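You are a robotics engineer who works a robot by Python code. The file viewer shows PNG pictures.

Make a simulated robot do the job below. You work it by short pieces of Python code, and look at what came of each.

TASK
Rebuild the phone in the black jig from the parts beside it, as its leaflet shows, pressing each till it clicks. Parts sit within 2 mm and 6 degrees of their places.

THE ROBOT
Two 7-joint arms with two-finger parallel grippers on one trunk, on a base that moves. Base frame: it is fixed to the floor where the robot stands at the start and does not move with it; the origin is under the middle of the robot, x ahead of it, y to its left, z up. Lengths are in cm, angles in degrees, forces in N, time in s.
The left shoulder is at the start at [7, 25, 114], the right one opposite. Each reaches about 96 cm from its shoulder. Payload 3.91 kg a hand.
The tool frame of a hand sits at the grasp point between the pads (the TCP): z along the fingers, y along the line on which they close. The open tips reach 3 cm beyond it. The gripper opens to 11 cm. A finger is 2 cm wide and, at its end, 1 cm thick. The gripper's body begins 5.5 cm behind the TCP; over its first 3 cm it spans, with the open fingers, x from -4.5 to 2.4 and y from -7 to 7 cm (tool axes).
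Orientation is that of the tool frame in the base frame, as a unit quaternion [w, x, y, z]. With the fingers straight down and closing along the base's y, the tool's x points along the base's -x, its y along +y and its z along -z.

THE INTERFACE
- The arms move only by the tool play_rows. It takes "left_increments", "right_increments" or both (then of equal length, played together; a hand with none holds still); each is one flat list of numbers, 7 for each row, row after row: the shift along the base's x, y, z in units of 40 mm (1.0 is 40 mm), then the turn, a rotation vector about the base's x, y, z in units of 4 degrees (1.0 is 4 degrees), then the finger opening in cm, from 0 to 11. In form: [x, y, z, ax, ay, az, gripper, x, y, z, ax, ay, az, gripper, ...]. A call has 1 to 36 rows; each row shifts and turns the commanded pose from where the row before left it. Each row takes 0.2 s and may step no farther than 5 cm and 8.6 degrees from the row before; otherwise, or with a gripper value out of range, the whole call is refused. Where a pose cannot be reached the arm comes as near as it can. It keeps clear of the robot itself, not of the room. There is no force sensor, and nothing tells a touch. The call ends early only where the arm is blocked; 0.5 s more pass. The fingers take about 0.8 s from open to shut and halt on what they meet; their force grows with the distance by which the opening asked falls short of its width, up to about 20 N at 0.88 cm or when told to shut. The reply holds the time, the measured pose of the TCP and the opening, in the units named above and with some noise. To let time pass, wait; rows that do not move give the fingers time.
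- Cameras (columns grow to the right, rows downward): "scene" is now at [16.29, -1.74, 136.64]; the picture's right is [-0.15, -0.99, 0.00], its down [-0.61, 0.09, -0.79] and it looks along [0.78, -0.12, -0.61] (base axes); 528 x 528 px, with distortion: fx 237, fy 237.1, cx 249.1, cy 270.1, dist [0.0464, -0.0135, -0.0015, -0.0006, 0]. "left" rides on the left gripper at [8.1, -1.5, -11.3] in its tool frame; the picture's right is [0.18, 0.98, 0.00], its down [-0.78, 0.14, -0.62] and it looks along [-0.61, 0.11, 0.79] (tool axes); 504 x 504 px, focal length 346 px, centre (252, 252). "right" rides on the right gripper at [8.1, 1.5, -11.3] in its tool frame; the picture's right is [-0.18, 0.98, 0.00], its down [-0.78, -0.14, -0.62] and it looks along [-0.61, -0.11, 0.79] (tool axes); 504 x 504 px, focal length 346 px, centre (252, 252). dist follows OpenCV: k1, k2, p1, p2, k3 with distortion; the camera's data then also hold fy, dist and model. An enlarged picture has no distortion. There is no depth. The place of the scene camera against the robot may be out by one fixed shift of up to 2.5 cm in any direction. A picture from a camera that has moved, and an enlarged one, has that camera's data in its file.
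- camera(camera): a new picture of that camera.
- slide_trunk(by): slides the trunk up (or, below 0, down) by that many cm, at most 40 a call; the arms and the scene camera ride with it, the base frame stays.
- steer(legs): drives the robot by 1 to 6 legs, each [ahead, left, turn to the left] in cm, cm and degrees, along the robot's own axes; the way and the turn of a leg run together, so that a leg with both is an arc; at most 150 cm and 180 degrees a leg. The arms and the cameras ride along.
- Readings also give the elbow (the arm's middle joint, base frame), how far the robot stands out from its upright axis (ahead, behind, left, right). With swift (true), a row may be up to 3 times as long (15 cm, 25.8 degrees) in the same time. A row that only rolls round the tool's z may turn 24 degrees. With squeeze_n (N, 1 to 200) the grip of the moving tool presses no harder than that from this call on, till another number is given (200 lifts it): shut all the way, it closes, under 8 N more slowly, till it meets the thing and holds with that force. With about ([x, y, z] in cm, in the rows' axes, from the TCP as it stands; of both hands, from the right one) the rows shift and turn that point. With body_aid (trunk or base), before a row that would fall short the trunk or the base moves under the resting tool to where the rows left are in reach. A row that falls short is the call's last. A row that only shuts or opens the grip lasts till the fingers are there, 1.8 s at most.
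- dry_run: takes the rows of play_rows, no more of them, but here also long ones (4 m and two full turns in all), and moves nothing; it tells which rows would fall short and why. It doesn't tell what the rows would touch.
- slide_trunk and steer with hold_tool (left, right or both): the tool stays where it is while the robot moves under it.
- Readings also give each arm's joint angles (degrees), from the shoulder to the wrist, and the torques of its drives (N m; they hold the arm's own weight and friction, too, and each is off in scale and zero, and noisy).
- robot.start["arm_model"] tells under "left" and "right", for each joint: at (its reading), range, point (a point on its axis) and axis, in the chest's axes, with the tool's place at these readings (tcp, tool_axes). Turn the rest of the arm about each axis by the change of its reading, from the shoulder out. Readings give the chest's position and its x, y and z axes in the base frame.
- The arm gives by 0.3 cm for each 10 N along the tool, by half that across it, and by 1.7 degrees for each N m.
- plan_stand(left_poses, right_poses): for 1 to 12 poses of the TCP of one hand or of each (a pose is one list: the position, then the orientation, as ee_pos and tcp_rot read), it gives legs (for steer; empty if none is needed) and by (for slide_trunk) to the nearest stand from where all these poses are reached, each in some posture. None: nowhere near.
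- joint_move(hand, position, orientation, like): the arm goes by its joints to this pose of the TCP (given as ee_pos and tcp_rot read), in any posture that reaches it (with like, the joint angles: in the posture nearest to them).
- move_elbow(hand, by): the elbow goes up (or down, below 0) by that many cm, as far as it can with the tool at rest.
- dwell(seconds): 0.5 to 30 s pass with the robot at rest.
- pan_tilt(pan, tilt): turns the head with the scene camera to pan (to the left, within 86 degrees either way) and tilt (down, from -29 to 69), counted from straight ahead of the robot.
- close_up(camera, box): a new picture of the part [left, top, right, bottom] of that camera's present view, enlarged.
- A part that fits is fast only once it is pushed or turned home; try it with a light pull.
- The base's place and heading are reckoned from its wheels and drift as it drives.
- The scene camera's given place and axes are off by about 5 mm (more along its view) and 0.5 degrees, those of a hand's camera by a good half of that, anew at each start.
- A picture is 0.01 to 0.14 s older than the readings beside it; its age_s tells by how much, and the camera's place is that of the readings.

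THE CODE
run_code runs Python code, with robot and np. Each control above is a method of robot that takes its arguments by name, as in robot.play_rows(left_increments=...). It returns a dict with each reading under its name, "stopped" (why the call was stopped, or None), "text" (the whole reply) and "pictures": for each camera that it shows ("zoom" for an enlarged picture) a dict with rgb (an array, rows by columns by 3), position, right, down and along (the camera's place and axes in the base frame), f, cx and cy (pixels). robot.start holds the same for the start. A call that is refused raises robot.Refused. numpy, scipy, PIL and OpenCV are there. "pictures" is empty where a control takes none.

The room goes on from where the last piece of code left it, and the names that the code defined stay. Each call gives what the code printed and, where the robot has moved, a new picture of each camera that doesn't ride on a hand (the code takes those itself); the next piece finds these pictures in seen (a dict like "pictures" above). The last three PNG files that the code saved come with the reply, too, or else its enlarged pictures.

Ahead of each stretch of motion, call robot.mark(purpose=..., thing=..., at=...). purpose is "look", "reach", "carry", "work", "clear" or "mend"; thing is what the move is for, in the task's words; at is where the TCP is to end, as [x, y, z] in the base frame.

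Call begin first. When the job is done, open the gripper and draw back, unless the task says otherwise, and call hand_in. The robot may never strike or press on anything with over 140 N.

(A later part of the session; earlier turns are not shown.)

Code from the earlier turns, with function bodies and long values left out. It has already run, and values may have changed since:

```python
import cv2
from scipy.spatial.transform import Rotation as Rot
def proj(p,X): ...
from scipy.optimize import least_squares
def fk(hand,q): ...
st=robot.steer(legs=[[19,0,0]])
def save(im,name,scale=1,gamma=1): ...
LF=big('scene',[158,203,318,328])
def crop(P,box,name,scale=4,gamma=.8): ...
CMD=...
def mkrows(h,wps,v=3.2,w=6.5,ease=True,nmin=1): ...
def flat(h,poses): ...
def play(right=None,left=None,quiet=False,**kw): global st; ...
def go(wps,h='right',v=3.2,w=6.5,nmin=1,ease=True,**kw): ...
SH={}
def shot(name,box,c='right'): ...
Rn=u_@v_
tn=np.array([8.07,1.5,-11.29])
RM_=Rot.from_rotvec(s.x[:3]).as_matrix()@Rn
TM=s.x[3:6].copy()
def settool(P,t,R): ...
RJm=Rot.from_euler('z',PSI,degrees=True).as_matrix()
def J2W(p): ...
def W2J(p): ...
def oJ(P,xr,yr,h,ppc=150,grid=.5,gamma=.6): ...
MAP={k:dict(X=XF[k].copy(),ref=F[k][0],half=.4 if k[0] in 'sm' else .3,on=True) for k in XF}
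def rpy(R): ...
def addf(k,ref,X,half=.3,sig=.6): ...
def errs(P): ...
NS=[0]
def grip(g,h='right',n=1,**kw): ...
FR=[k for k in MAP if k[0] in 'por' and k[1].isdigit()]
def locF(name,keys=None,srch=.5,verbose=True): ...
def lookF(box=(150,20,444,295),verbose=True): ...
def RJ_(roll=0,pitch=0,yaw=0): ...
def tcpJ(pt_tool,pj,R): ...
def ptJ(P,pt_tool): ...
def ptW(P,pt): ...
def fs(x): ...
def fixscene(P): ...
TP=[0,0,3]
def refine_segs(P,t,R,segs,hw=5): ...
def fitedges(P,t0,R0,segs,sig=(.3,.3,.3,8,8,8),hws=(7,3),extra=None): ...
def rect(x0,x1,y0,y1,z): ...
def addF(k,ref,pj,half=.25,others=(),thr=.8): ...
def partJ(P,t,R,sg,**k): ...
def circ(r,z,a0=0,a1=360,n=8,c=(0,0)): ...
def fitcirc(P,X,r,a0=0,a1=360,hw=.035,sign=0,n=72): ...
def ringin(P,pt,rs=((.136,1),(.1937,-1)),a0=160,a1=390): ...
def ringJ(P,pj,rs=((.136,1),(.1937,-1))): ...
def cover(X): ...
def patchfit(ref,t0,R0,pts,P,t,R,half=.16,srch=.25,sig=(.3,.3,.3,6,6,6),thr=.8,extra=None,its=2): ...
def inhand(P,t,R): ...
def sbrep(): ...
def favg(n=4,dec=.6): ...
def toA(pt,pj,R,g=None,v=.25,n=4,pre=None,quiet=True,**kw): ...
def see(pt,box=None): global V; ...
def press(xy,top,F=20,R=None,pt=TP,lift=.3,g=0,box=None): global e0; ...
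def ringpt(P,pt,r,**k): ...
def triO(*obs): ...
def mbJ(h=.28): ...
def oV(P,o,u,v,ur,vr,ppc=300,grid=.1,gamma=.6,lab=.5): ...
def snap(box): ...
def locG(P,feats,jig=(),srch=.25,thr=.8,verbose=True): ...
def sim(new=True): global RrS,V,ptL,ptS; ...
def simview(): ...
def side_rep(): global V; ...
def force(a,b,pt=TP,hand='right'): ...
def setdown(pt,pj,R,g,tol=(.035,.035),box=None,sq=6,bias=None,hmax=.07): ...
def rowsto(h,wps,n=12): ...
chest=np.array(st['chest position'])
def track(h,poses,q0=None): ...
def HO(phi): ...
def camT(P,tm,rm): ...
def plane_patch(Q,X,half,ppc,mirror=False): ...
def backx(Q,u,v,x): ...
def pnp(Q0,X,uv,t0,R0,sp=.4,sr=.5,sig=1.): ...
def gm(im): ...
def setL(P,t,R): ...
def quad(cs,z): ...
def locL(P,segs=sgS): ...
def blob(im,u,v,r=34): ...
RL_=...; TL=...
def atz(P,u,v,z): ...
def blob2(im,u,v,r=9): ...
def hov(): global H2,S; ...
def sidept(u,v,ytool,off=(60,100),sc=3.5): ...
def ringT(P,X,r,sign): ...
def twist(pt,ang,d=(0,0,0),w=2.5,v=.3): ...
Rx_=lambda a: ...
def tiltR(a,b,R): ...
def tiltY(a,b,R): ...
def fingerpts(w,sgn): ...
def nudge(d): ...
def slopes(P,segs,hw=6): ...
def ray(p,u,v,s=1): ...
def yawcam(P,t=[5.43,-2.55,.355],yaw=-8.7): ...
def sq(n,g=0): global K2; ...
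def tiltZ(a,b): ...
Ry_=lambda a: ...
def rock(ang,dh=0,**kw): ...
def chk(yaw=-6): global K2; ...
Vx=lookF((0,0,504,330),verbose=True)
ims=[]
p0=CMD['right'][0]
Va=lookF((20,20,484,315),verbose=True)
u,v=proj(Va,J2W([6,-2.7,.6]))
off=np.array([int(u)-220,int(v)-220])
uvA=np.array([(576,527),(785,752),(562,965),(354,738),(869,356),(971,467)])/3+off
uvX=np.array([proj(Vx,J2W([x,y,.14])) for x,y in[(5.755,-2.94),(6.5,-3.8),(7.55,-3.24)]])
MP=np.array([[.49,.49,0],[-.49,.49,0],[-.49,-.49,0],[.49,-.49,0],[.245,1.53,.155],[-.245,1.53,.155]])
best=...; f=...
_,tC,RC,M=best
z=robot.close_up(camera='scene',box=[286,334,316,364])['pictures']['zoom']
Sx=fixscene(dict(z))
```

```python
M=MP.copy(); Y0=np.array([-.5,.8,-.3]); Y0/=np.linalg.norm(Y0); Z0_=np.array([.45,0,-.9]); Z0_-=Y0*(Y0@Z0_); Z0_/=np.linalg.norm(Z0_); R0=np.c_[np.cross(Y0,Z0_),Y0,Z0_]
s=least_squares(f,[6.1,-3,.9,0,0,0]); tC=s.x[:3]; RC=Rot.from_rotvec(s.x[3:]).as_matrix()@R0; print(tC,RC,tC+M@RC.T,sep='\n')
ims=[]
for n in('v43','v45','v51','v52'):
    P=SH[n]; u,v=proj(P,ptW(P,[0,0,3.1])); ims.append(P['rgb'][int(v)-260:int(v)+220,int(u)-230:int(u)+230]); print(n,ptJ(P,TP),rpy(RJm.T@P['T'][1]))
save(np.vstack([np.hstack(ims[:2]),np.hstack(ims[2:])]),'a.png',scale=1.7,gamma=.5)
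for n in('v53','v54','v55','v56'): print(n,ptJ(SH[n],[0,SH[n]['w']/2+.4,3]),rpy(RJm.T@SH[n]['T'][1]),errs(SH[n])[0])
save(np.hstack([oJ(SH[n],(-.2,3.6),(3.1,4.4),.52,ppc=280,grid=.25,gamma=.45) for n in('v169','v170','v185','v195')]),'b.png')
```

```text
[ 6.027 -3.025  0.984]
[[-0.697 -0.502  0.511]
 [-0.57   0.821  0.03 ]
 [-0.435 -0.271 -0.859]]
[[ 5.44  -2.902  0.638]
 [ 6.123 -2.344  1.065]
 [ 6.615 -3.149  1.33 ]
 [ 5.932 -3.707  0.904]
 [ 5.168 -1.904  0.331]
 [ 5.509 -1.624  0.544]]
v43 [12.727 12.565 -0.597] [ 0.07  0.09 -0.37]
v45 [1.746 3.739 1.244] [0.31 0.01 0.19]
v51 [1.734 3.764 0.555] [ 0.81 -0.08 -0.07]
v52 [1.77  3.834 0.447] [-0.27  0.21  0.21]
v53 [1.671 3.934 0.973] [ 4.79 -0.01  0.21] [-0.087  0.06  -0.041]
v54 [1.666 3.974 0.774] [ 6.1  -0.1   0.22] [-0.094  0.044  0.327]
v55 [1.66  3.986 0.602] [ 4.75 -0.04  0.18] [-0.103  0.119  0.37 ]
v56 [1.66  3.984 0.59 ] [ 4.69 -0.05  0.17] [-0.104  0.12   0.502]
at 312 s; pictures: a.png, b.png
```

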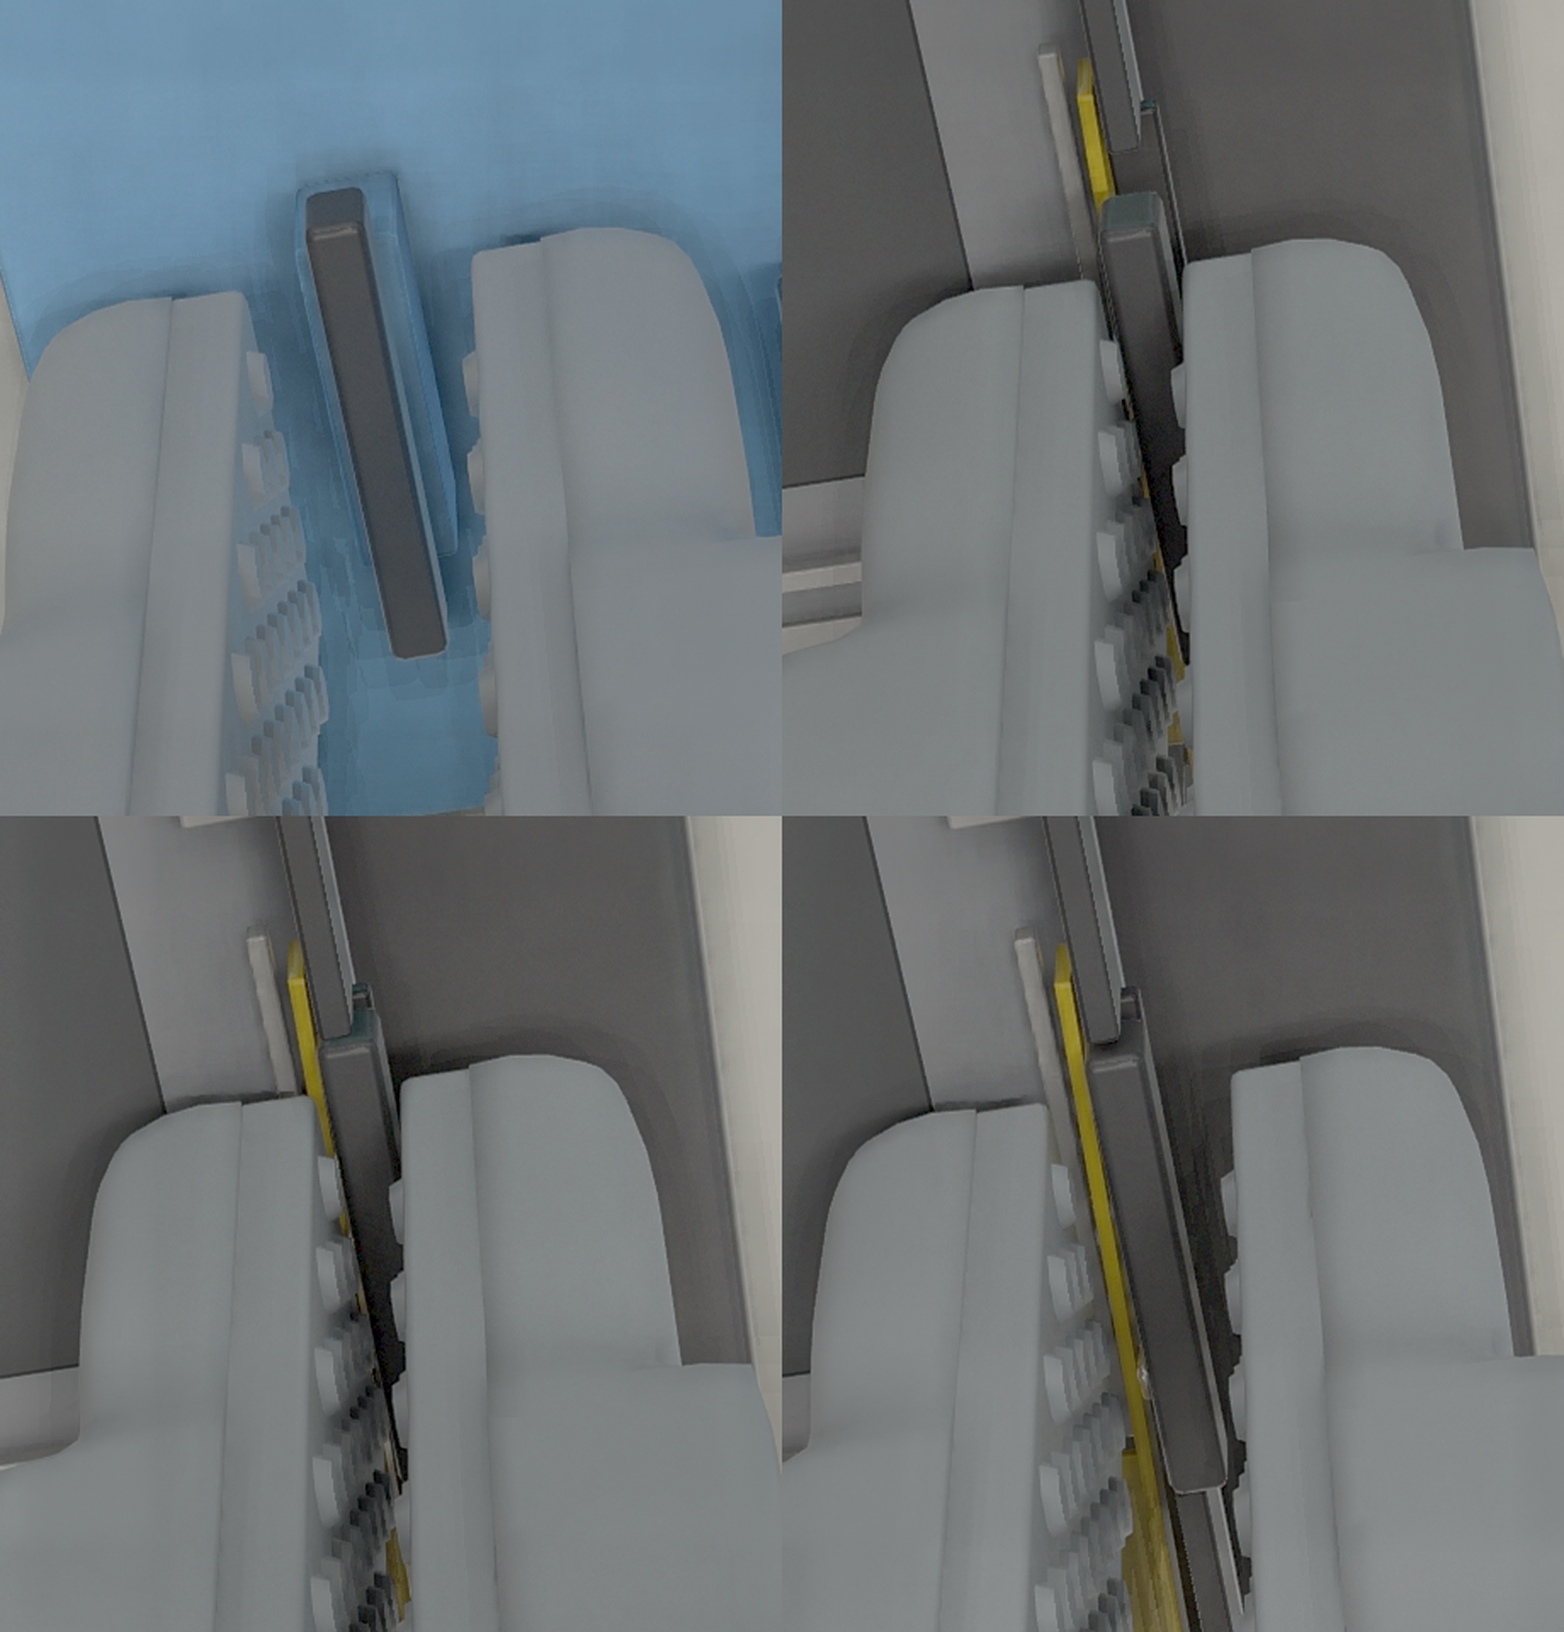

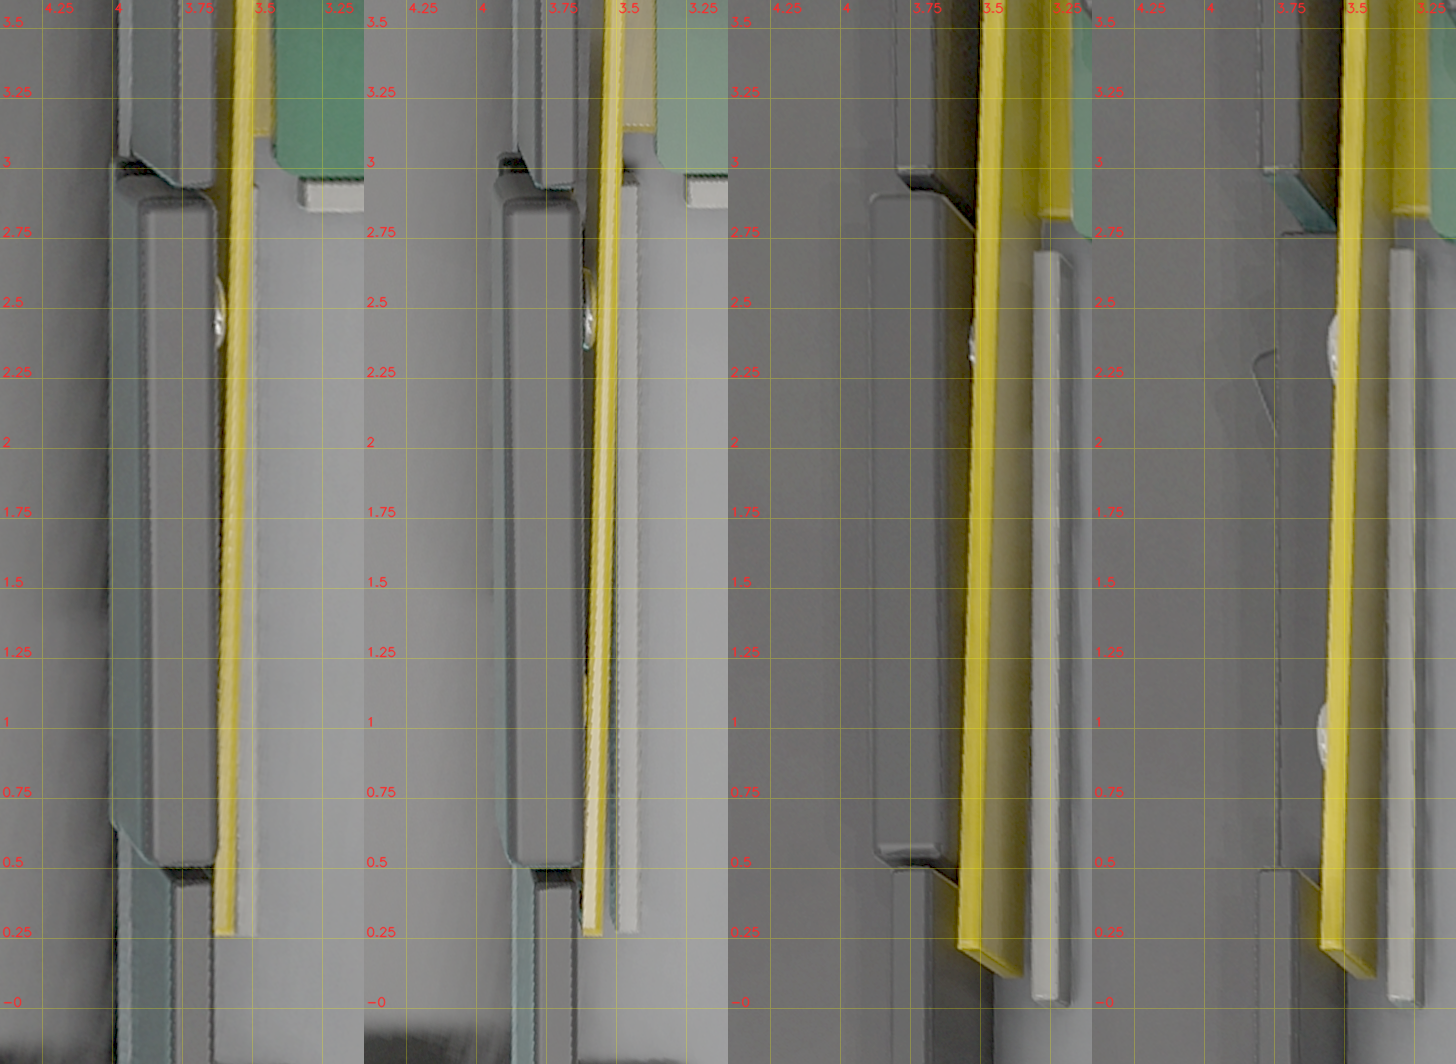

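```python
print(Rn,tn)
print({k:np.round(W2J(v['X']),1).tolist() for k,v in MAP.items() if v['on'] and k in FR})
```

```text
[[-0.18  -0.774 -0.606]
 [ 0.984 -0.142 -0.111]
 [-0.    -0.616  0.787]] [  8.07   1.5  -11.29]
{'p1': [2.3, 2.8, 0.0], 'p2': [2.3, -2.8, 0.0], 'p3': [-4.9, 2.8, 0.0], 'p4': [-4.9, -2.8, 0.0], 'o1': [-1.9, -0.6, -0.0], 'o2': [-1.9, -1.6, -0.0], 'o3': [2.3, -0.6, -0.0], 'o4': [2.3, -1.6, -0.0], 'r10': [-0.5, -3.2, 0.2], 'r11': [-0.5, 3.2, 0.2], 'r12': [-6.1, 2.5, 0.1], 'r13': [-7.2, 2.5, 0.1], 'r14': [6.2, -1.9, 0.1], 'r15': [-5.6, -0.7, 0.1], 'r17': [5.0, -3.2, 0.1], 'r18': [6.2, -3.3, 0.1], 'r20': [7.2, -1.8, 0.1], 'r21': [2.8, -3.1, 0.1], 'r22': [2.8, 3.2, 0.1], 'n1': [-5.5, 3.6, 0.5], 'n2': [-5.5, -3.6, 0.5], 'n3': [-7.9, 3.6, 0.5], 'n4': [-7.9, -3.6, 0.5], 'n5': [-0.5, 3.3, 0.2], 'n6': [-5.4, -3.2, 0.1], 'n7': [-6.2, 2.6, 0.1], 'n8': [-7.2, 2.6, 0.1], 'n9': [-5.4, 3.2, 0.1], 'y1': [6.8, 3.5, 0.5], 'y2': [4.5, 3.5, 0.5], 'y3': [8.1, 3.7, 0.5], 'y4': [2.9, 3.7, 0.5], 'y5': [0.5, 3.7, 0.5], 'y6': [-0.5, -3.3, 0.2], 'y7': [-0.5, 3.3, 0.2], 'y8': [5.0, 3.7, 0.6], 'b1': [5.2, 0.0, 0.1], 'b2': [4.9, -1.0, 0.1], 'b3': [3.8, -2.2, 0.1], 'b4': [3.0, 2.6, 0.1], 'b5': [7.3, 1.7, 0.1], 'b6': [4.0, 1.2, 0.1], 'b7': [6.3, -1.0, 0.1]}
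at 312 s; pictures: none, as the robot has not moved
```

```python
TMr,RMr=TM.copy(),RM_.copy()
def lookL(box=(60,20,484,315),verbose=True,loc=True):
    global TM,RM_
    NS[0]+=1; name='l%d'%NS[0]; P=shot(name,list(box),'left'); P['name']=name; P['prior']=P['tcp']
    TM,RM_=TL,RL_
    try:
        settool(P,*P['tcp'])
        if loc: locF(name,verbose=verbose)
    finally: TM,RM_=TMr,RMr
    return P
for k in('b1',): MAP[k]['on']=False
for k,pj,hf in[('g1',[3.27,2.2,.17],.35),('g2',[3.27,1.0,.17],.35),('g3',[3.29,-1.42,.17],.35),('g4',[3.29,-2.42,.17],.35),('g5',[7.51,-.1,.32],.3),('g6',[7.51,.75,.32],.3),('g7',[5.52,-1.1,.17],.3)]:
    addf(k,'v195' if k not in('g5','g6') else 'v194',J2W(pj),hf)
    if k not in FR: FR.append(k)
root=tC+RC@[0,.5,.23]; uT=np.array([RC[0,1],RC[1,1],0]); uT/=np.linalg.norm(uT); psi=np.degrees(np.arctan2(-uT[1],-uT[0])); print(root,uT,psi)
RLp=RJ_(yaw=psi); tipL=np.array([root[0],root[1],0])+uT*(.24+1.03)+[0,0,.485]; print(tipL)
pLh=J2W(tipL+[0,0,3.115+1.8])-[-.1,.1,.03]
L=mkrows('left',[(pLh+[-2,8,5],RLp,1.6),(pLh,RLp,1.5)],v=3.0,w=6)
Rq=mkrows('right',[(J2W([1,-8,11]),None,2),(J2W([-2,-18,14]),RJ_(yaw=-20),1.4)],v=2.6)
print(len(L),len(Rq))
r=robot.dry_run(left_increments=flat('left',L),right_increments=flat('right',Rq+[Rq[-1]]*(len(L)-len(Rq)))); print(r['text'])
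o=track('left',L); print(o[-1][0].round(),(fk('left',o[-1][0])[2][3]+chest).round())
```

```text
[ 5.894 -2.608  0.651] [-0.522  0.853  0.   ] -58.55948890134156
[ 5.232 -1.524  0.485]
23 9
every row is in reach
[  92.  -19. -108.   59.  102.  -75.   19.] [ 63.  10. 115.]
at 312 s; pictures: scene
```

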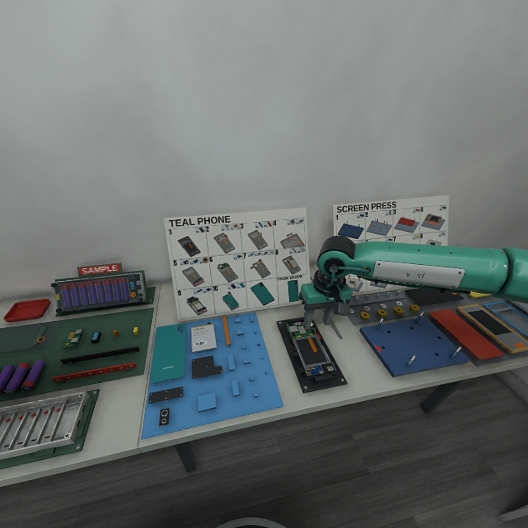

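```python
robot.mark(purpose='mend',thing='small rear camera',at=[float(x) for x in pLh-[0,0,1.8]])
play(left=L,right=Rq,squeeze_n=20)
WL=lookL((0,0,504,320)); print(ptJ(WL,[0,0,3.115]),errs(WL)[0])
save(WL['rgb'],'a.png',scale=.62,gamma=.55)
```

```text
right t 317.4 cmd [ 67.792 -40.423  95.78 ] err [-0.102 -0.017 -0.14 ] rot [ 0.32 -0.16  0.22] w 1.45
left t 317.4 cmd [ 74.289 -23.706  87.15 ] err [-0.009  0.256 -0.04 ] rot [ 0.2  -0.11  0.25] w 1.55
l196 frame: n 24 res 0.8 J [ 5.401 -1.301  5.365] rpy [  0.09   0.36 -57.43] d prior [0.07 0.08 0.04 0.14 0.24 0.88]
[ 5.394 -1.282  2.25 ] [ 0.058  0.331 -0.005]
at 317 s; pictures: scene, a.png
```

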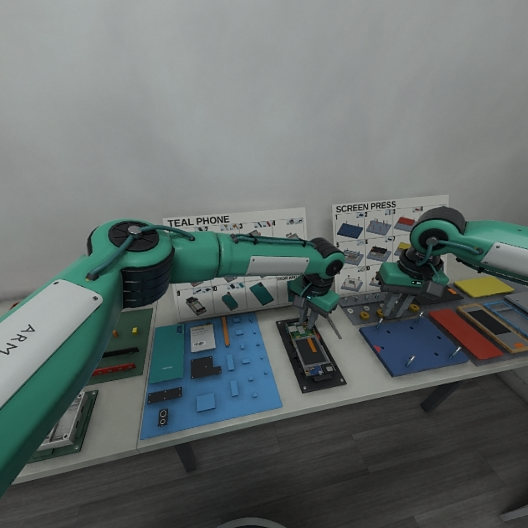

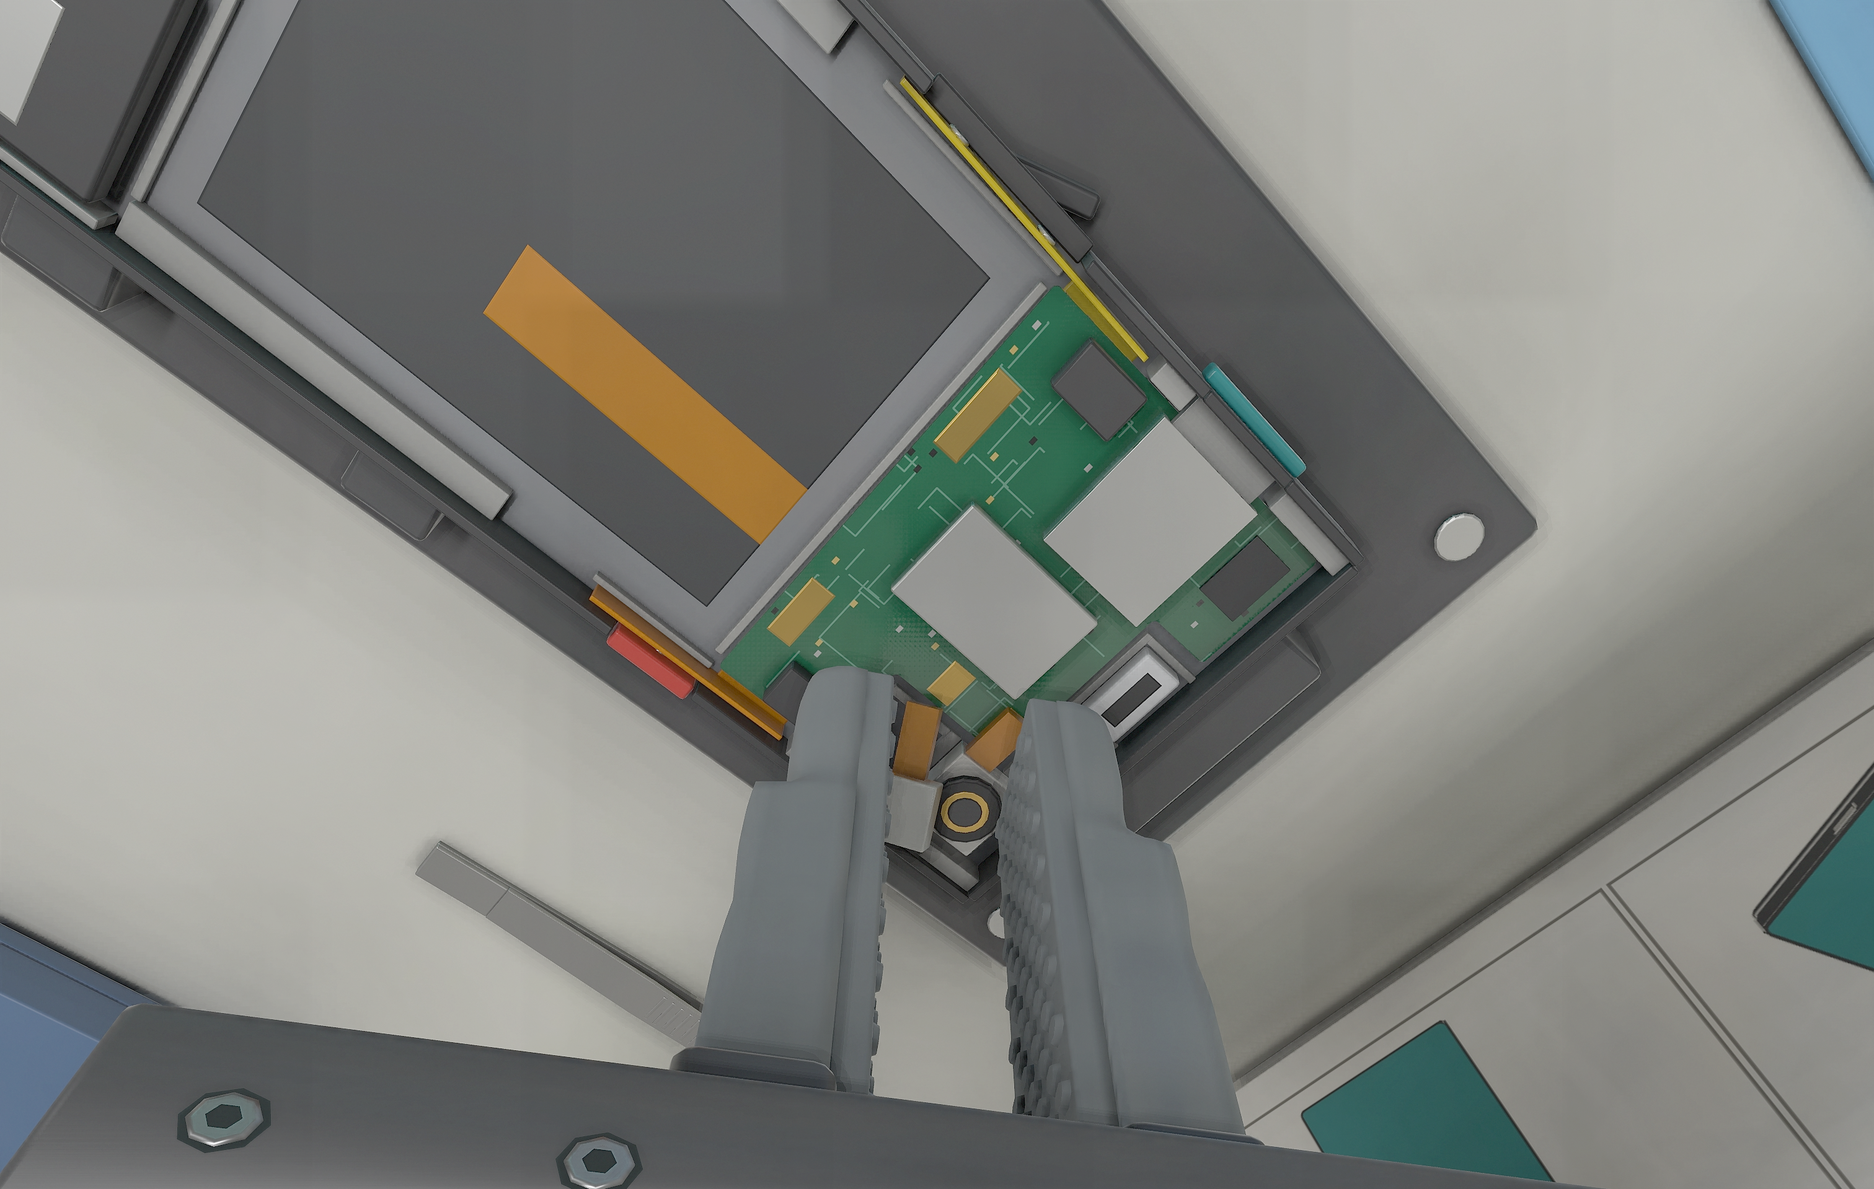

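```python
def cr(P,pj,r=200,sc=3,g=.55):
    u,v=proj(P,J2W(pj)); o=np.array([int(u)-r,int(v)-r]); im=np.ascontiguousarray(P['rgb'][o[1]:o[1]+2*r,o[0]:o[0]+2*r]); im=cv2.resize(im,None,fx=sc,fy=sc,interpolation=cv2.INTER_CUBIC); return (255*(im/255.)**g).astype(np.uint8),o
im,oL=cr(WL,[5.8,-2.5,.7],170,4)
for p in tC+np.vstack([MP,MP[4:]+[0,0,.15],MP[:4]+[0,0,.335]])@RC.T:
    q=(proj(WL,J2W(p))-oL)*4; cv2.circle(im,(int(q[0]),int(q[1])),4,(255,0,0),1)
save(im,'a.png')
save(np.hstack([oJ(WL,(-.5,3.5),(3,6),-.76,ppc=250,grid=.25,gamma=.4),oJ(Sx,(-.5,3.5),(3,6),-.76,ppc=250,grid=.25,gamma=.4)]),'b.png')
print(W2J(WL['position']))
```

```text
[-0.358  4.655 16.763]
at 317 s; pictures: a.png, b.png
```

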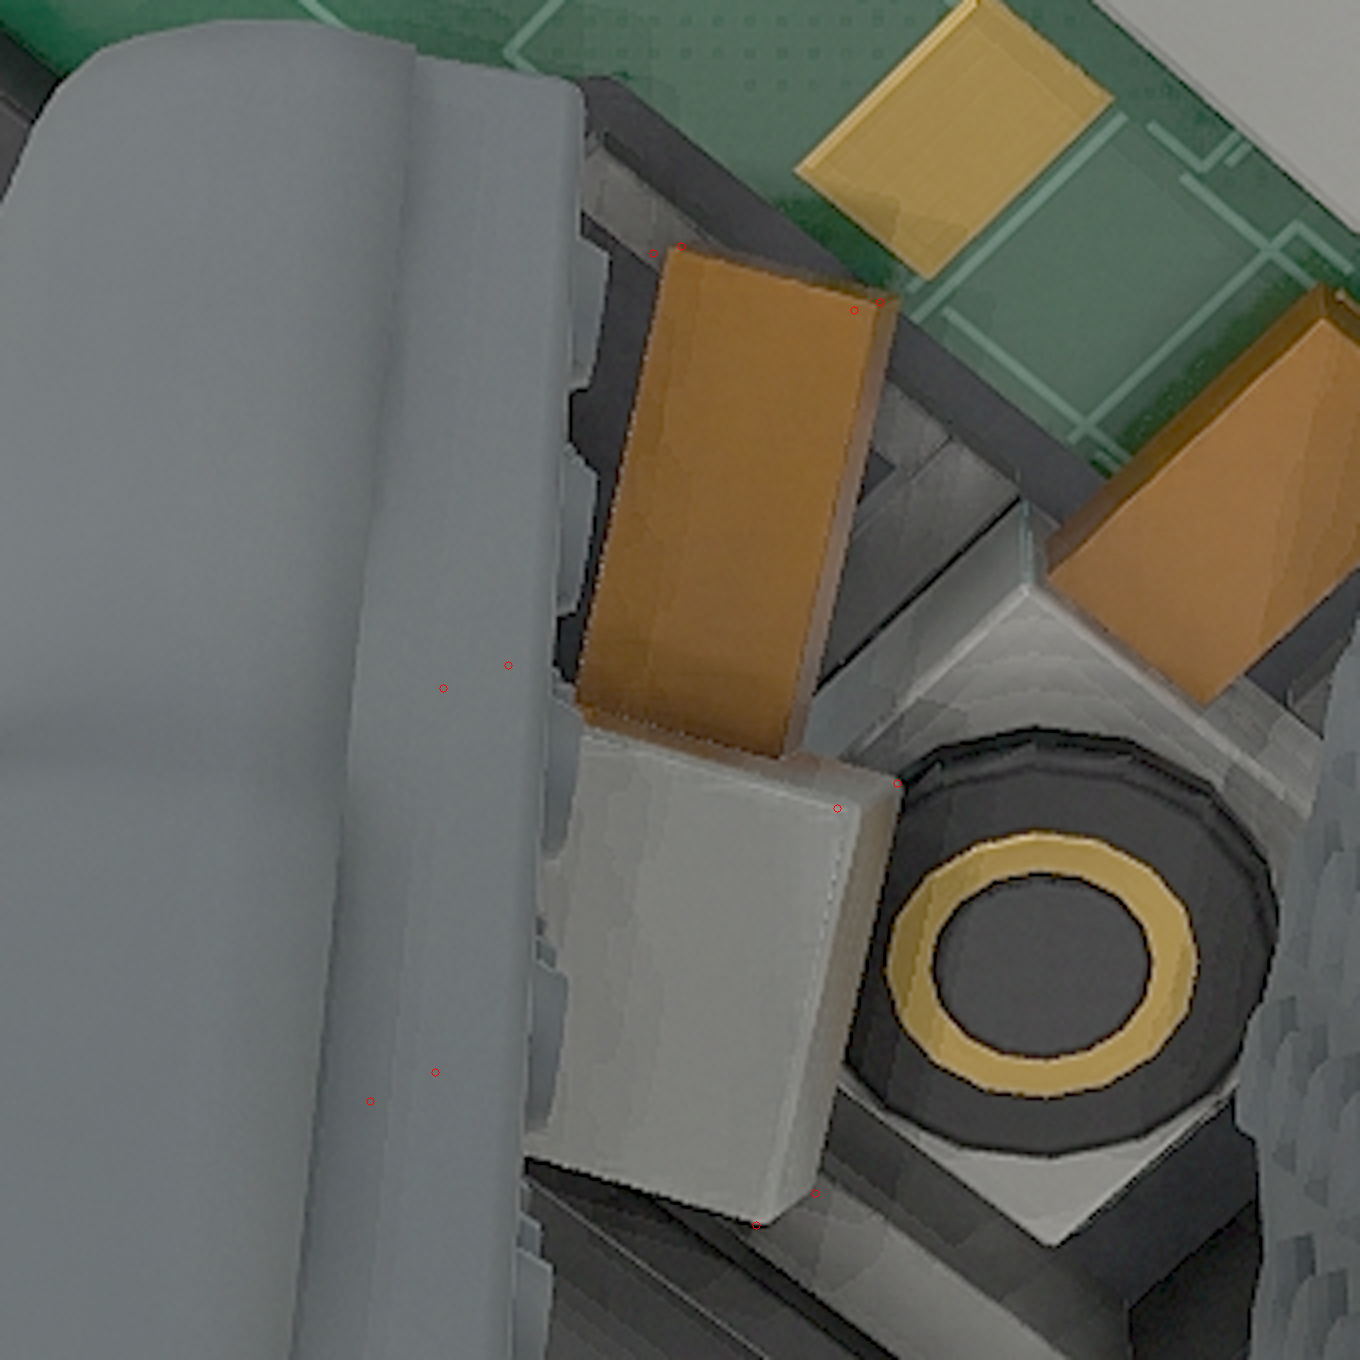

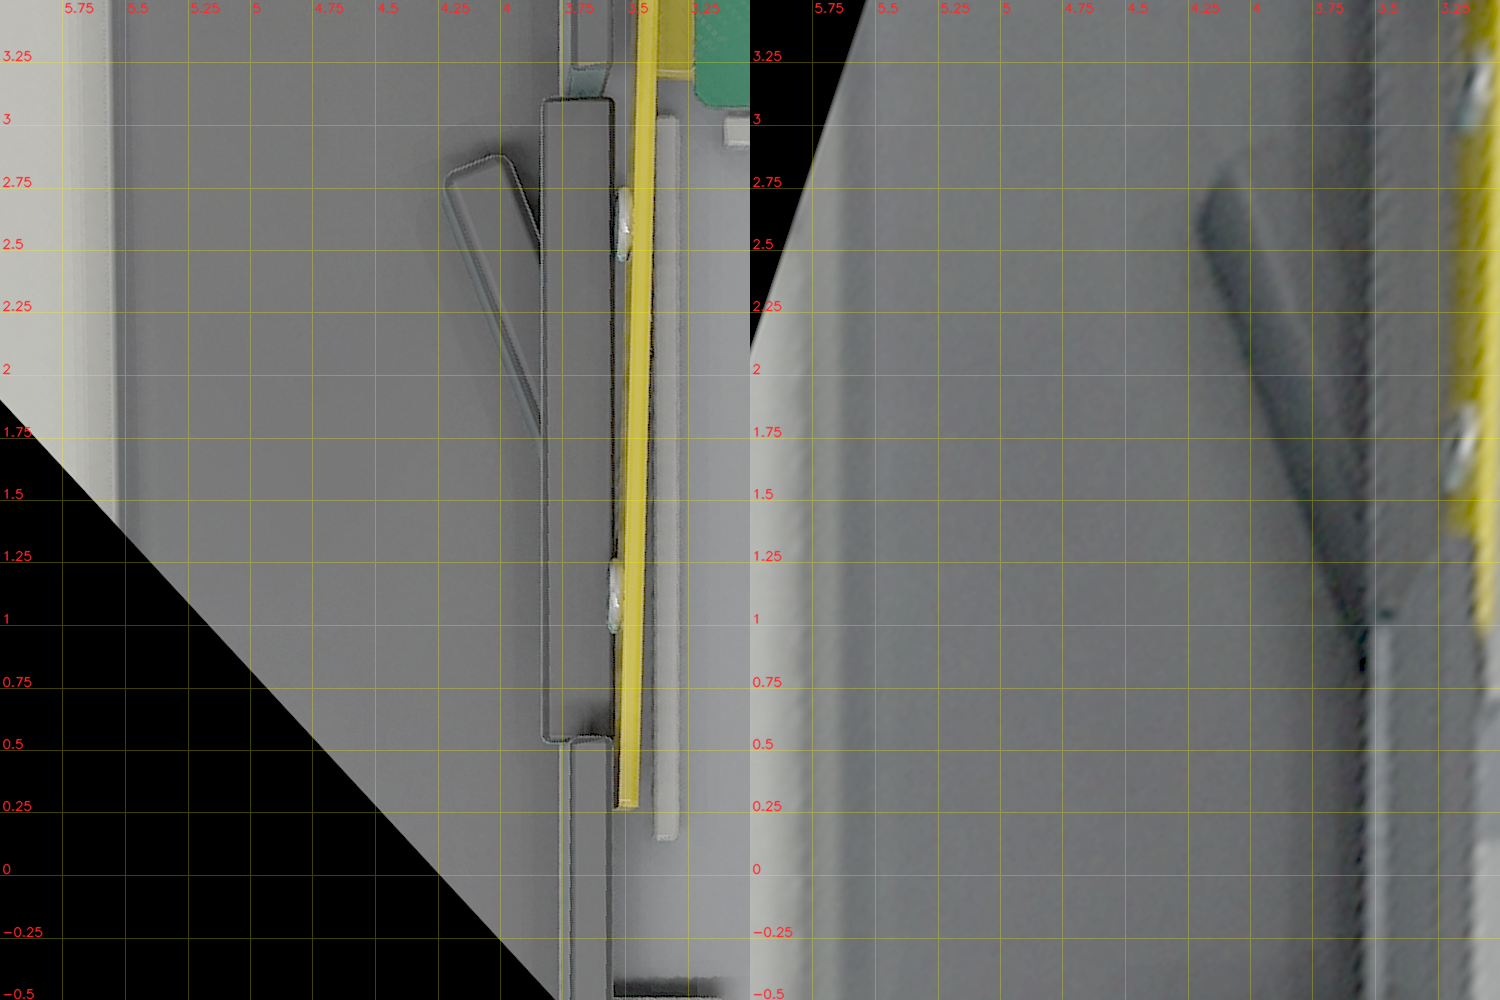

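```python
M3=np.array([[-.49,.49,0],[-.49,-.49,0],[-.49,.49,.33],[-.49,-.49,.33],[.245,1.53,.155],[-.245,1.53,.155],[-.245,1.53,.305]])
uvL=np.array([(857,808),(763,1225),(903,783),(812,1195),(672,247),(878,305),(900,297)])/4+oL
def f3(x):
    R=Rot.from_rotvec(x[3:]).as_matrix()@RC; W=np.array([J2W(p) for p in x[:3]+MP@R.T]); W3=np.array([J2W(p) for p in x[:3]+M3@R.T])
    return np.r_[(proj(Va,W)-uvA).ravel(),(proj(Vx,W[[0,3,2]])-uvX).ravel(),(proj(WL,W3)-uvL).ravel()]
s=least_squares(f3,np.r_[tC,0,0,0]); print(np.abs(s.fun).max(),s.x); tC=s.x[:3]; RC=Rot.from_rotvec(s.x[3:]).as_matrix()@RC; print(RC)
uT=np.array([RC[0,1],RC[1,1],0]); uT/=np.linalg.norm(uT); nT=np.array([uT[1],-uT[0],0]); root=tC+RC@[0,.5,.23]; psi=np.degrees(np.arctan2(-uT[1],-uT[0]))
for nme,p in[('tail +X back root',[.245,.5,.155]),('tail +X back end',[.245,1.53,.155]),('tail -X lens root',[-.245,.5,.305]),('tail -X lens end',[-.245,1.53,.305]),('body +X+Y back',[.5,.5,0]),('body -X+Y back',[-.5,.5,0]),('body +X+Y lens',[.5,.5,.335]),('body -X+Y lens',[-.5,.5,.335])]:
    q=tC+RC@p-root*[1,1,0]; print(nme,'s %.2f t %.2f h %.2f'%(q@uT,q@nT,q[2]))
print(psi,root)
```

```text
1.979290218456299 [ 6.049 -3.023  0.948 -0.059  0.015 -0.04 ]
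[[-0.726 -0.474  0.499]
 [-0.566  0.823 -0.041]
 [-0.391 -0.312 -0.866]]
tail +X back root s -0.01 t -0.25 h 0.56
tail +X back end s 0.97 t -0.25 h 0.24
tail -X lens root s 0.01 t 0.25 h 0.62
tail -X lens end s 0.99 t 0.25 h 0.30
body +X+Y back s 0.00 t -0.55 h 0.60
body -X+Y back s 0.13 t 0.36 h 0.99
body +X+Y lens s -0.09 t -0.41 h 0.31
body -X+Y lens s 0.03 t 0.50 h 0.70
-60.078832857943254 [ 5.927 -2.621  0.593]
at 317 s; pictures: none, as the robot has not moved
```

```python
RLp=RJ_(yaw=psi); tipL=root*[1,1,0]+uT*(-1.18)+nT*(-.025)+[0,0,.63]; TPc=np.array([0,0,3.115]); print(tipL)
eL,ReL=errs(WL); pg=J2W(tcpJ(TPc,tipL,RLp))-eL
go([(pg+[0,0,1.1],ReL.T@RLp,None),(pg,ReL.T@RLp,None)],h='left',v=.7,quiet=True)
WL2=lookL((60,20,484,300)); q=ptJ(WL2,TPc); print(q,'s,t err',(q-tipL)@uT,(q-tipL)@nT,errs(WL2)[0])
im,oL=cr(WL2,[5.9,-2.8,.7],200,3.4)
for p in tC+np.vstack([MP,MP[4:]+[0,0,.15],MP[:4]+[0,0,.335]])@RC.T:
    q=(proj(WL2,J2W(p))-oL)*3.4; cv2.circle(im,(int(q[0]),int(q[1])),4,(255,0,0),1)
save(im,'a.png')
```

```text
[ 6.494 -3.656  0.63 ]
l197 frame: n 17 res 1.1 J [ 6.529 -3.665  3.814] rpy [ -0.27  -0.08 -60.28] d prior [0.2  0.13 0.12 0.25 0.32 0.9 ]
[ 6.519 -3.676  0.699] s,t err -0.029895306756872284 0.011510461793828667 [0.094 0.324 0.064]
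at 319 s; pictures: scene, a.png
```

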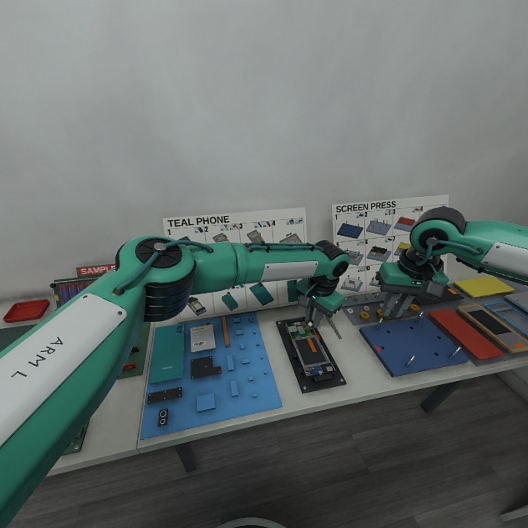

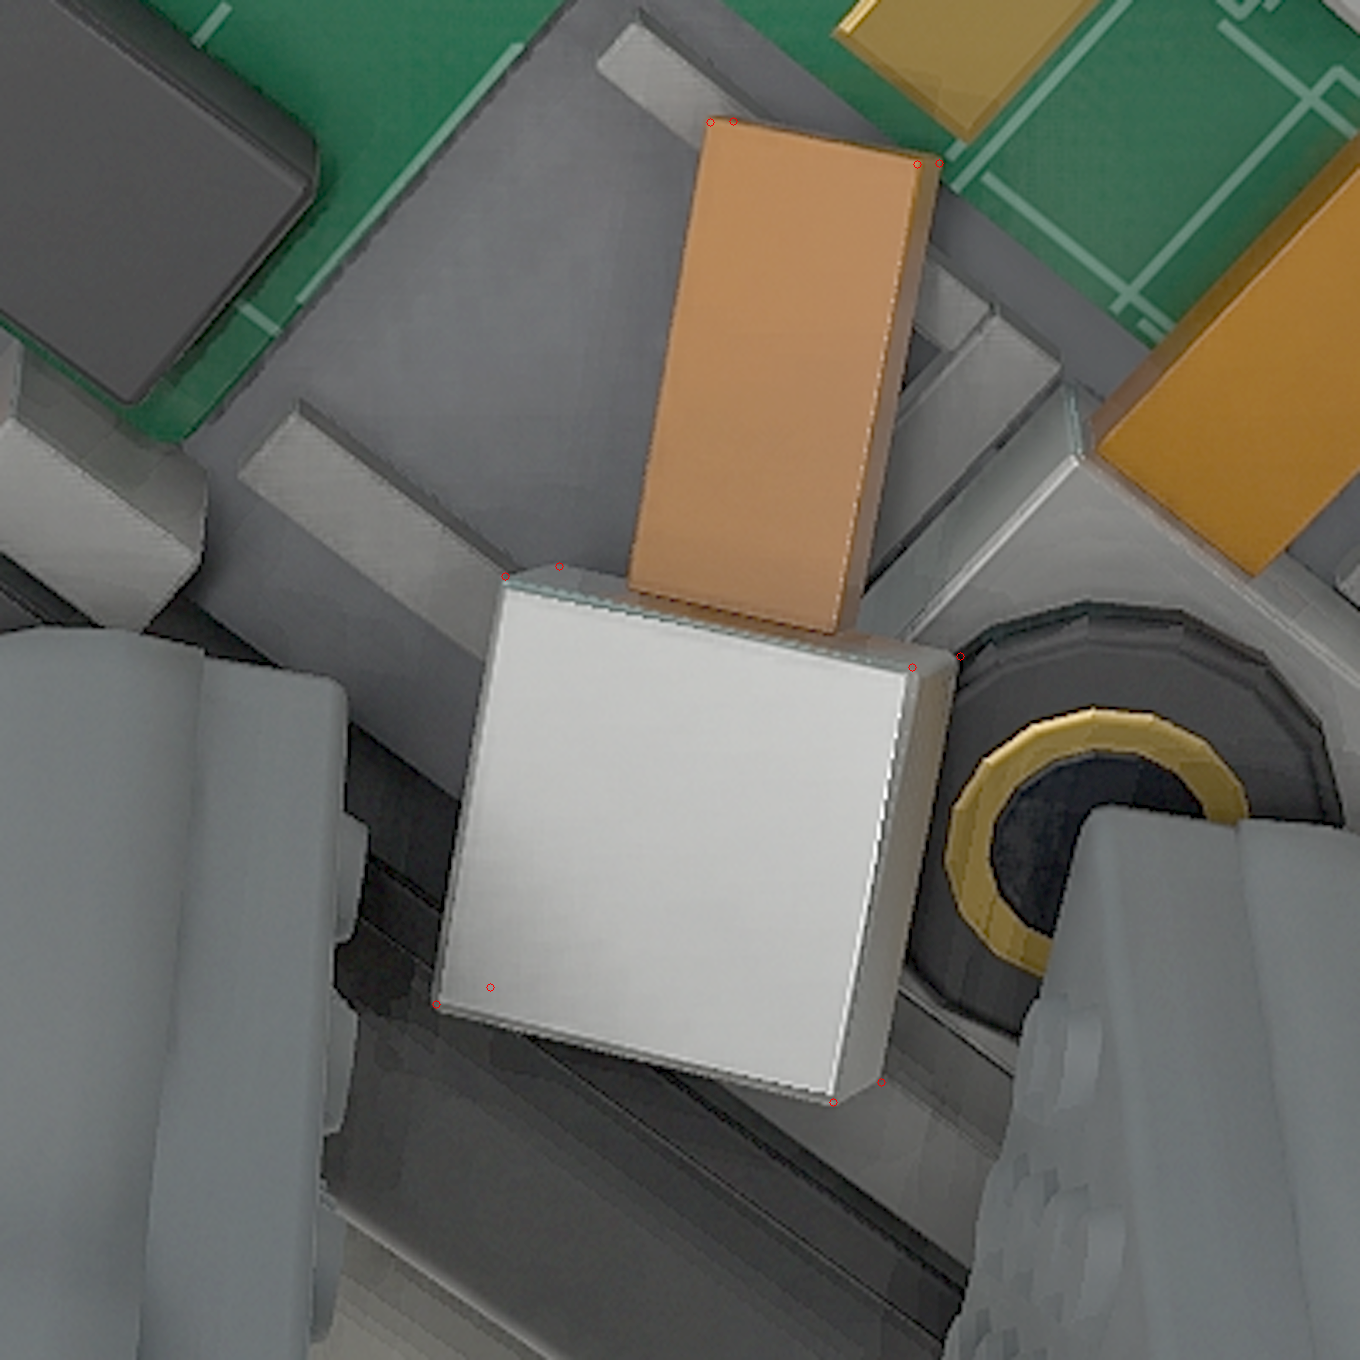

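```python
go([(CMD['left'][0]+[0,0,-.075],None,None)],h='left',quiet=True)
grip(0,h='left',squeeze_n=5)
WL3=lookL((100,60,444,280)); q=ptJ(WL3,TPc); print(q,'s,t err',(q-tipL)@uT,(q-tipL)@nT,errs(WL3)[0])
im,oL=cr(WL3,[5.9,-2.8,.7],200,3.4)
for p in tC+np.vstack([MP,MP[4:]+[0,0,.15],MP[:4]+[0,0,.335]])@RC.T:
    q=(proj(WL3,J2W(p))-oL)*3.4; cv2.circle(im,(int(q[0]),int(q[1])),4,(255,0,0),1)
save(im,'a.png')
```

```text
left t 320.3 cmd [ 75.499 -26.002  85.455] err [-0.089  0.182  0.065] rot [ 0.12 -0.27  0.03] w 0.96
l198 frame: n 14 res 1.3 J [ 6.481 -3.662  3.734] rpy [  0.22  -0.27 -60.26] d prior [ 0.13  0.14 -0.01  0.11  0.07  0.92]
[ 6.499 -3.669  0.619] s,t err -0.013582311776812232 -0.002085832523631544 [0.045 0.324 0.059]
at 320 s; pictures: scene, a.png
```

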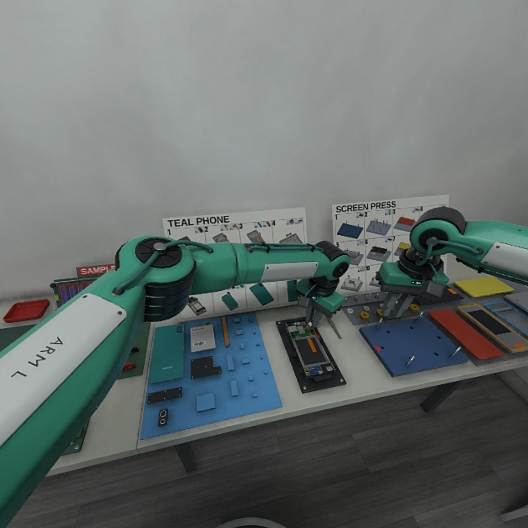

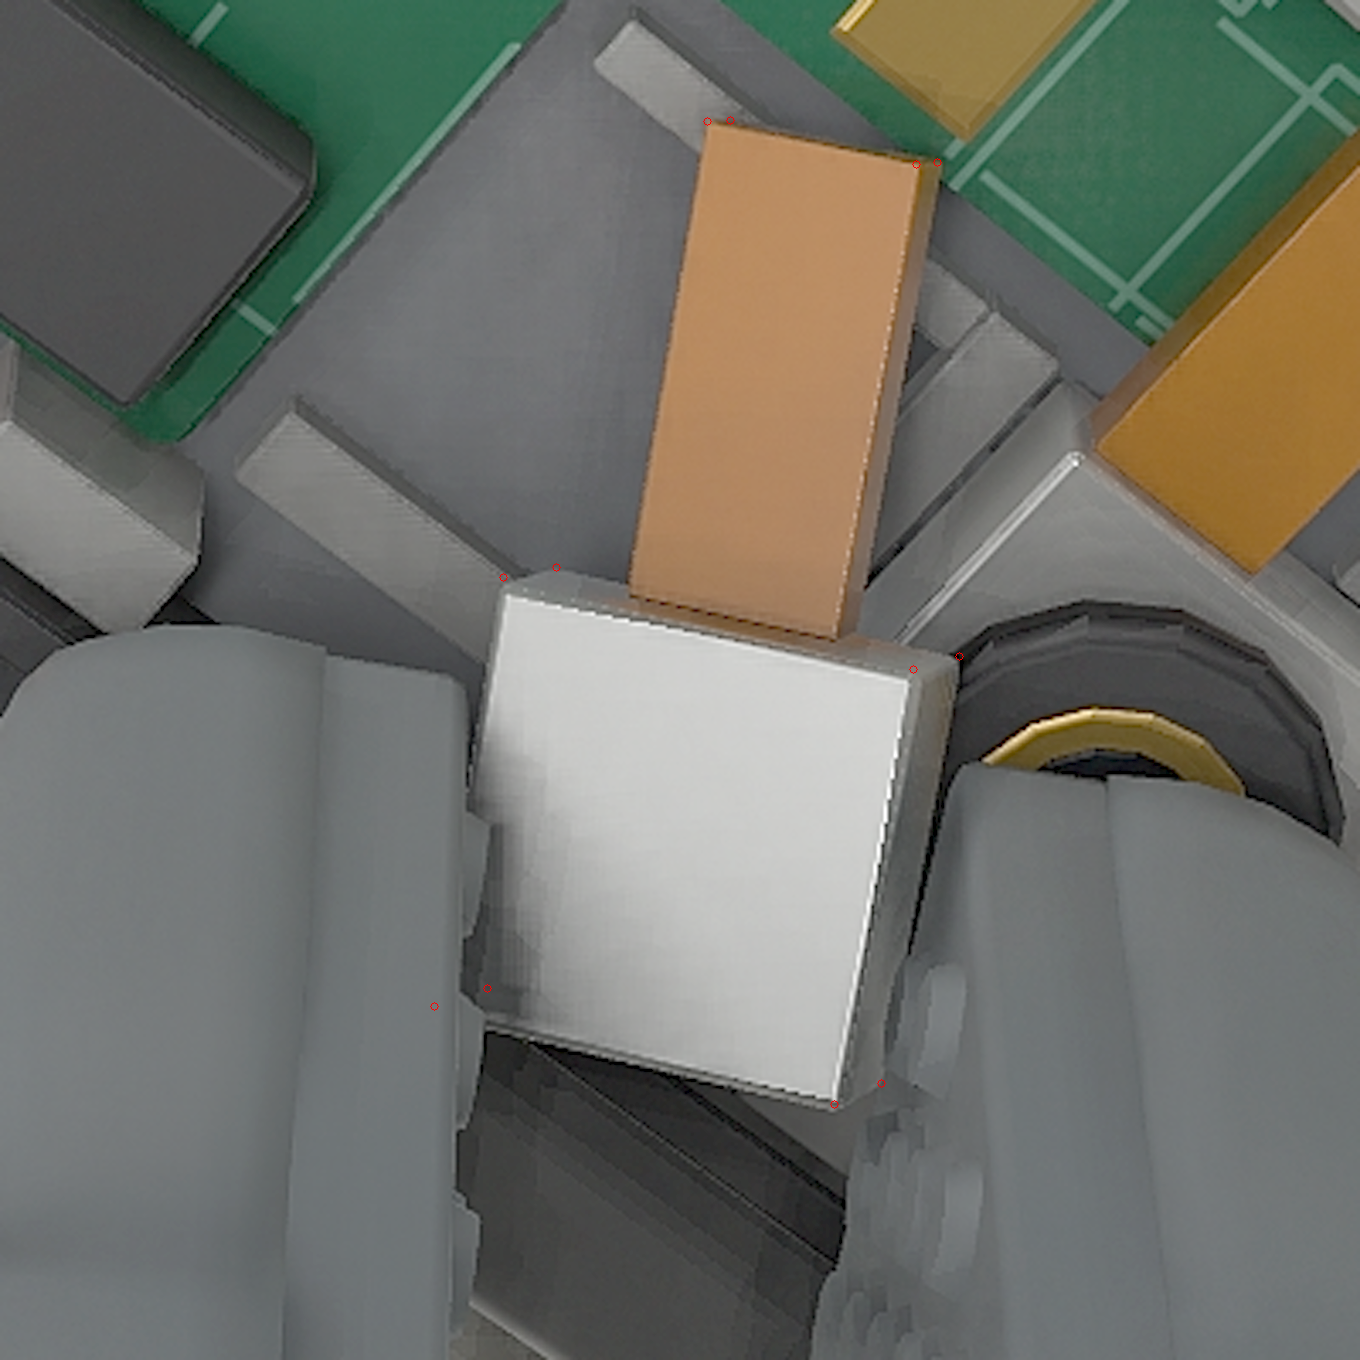

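```python
tT,RT=WL3['T']; RinL=RT.T@RJm@RC; tinL=RT.T@(J2W(tC+[0,0,.03])-tT); print(tinL,RinL)
robot.mark(purpose='mend',thing='small rear camera',at=[66.,-5.,98.])
go([(CMD['left'][0]+[0,0,2.2],None,None)],h='left',v=.7,quiet=True); print(st['left_width'])
WL4=lookL((100,60,444,280),loc=False); QL=camT(WL4,TL,RL_)
sgb3=[((-.485,-.4,0),(-.485,.4,0)),((-.4,.485,0),(.4,.485,0)),((-.4,-.49,0),(.3,-.49,0)),((.245,.65,.155),(.245,1.45,.155)),((-.2,1.53,.155),(.2,1.53,.155)),((-.245,.65,.305),(-.245,1.45,.305))]
u,v=proj(QL,tinL+RinL@[0,.3,0]); o=np.array([int(u)-200,int(v)-200]); im=cv2.resize(np.ascontiguousarray(QL['rgb'][o[1]:o[1]+400,o[0]:o[0]+400]),None,fx=3.4,fy=3.4,interpolation=cv2.INTER_CUBIC)
for p in tinL+np.vstack([MP,MP[4:]+[0,0,.15],MP[:4]+[0,0,.335]])@RinL.T:
    q=(proj(QL,p)-o)*3.4; cv2.circle(im,(int(q[0]),int(q[1])),4,(255,0,0),1)
save(im,'a.png',gamma=.6)
Rpt=np.c_[[0,0,-1],[1,0,0],[0,-1,0]].astype(float); RlH=Rpt@RinL.T; print(RlH)
```

```text
[ 0.782 -0.069  2.752] [[-0.129  0.952 -0.279]
 [-0.913 -0.004  0.409]
 [ 0.388  0.308  0.869]]
0.97
[[ 0.952 -0.004  0.308]
 [ 0.279 -0.409 -0.869]
 [ 0.129  0.913 -0.388]]
at 322 s; pictures: scene, a.png
```

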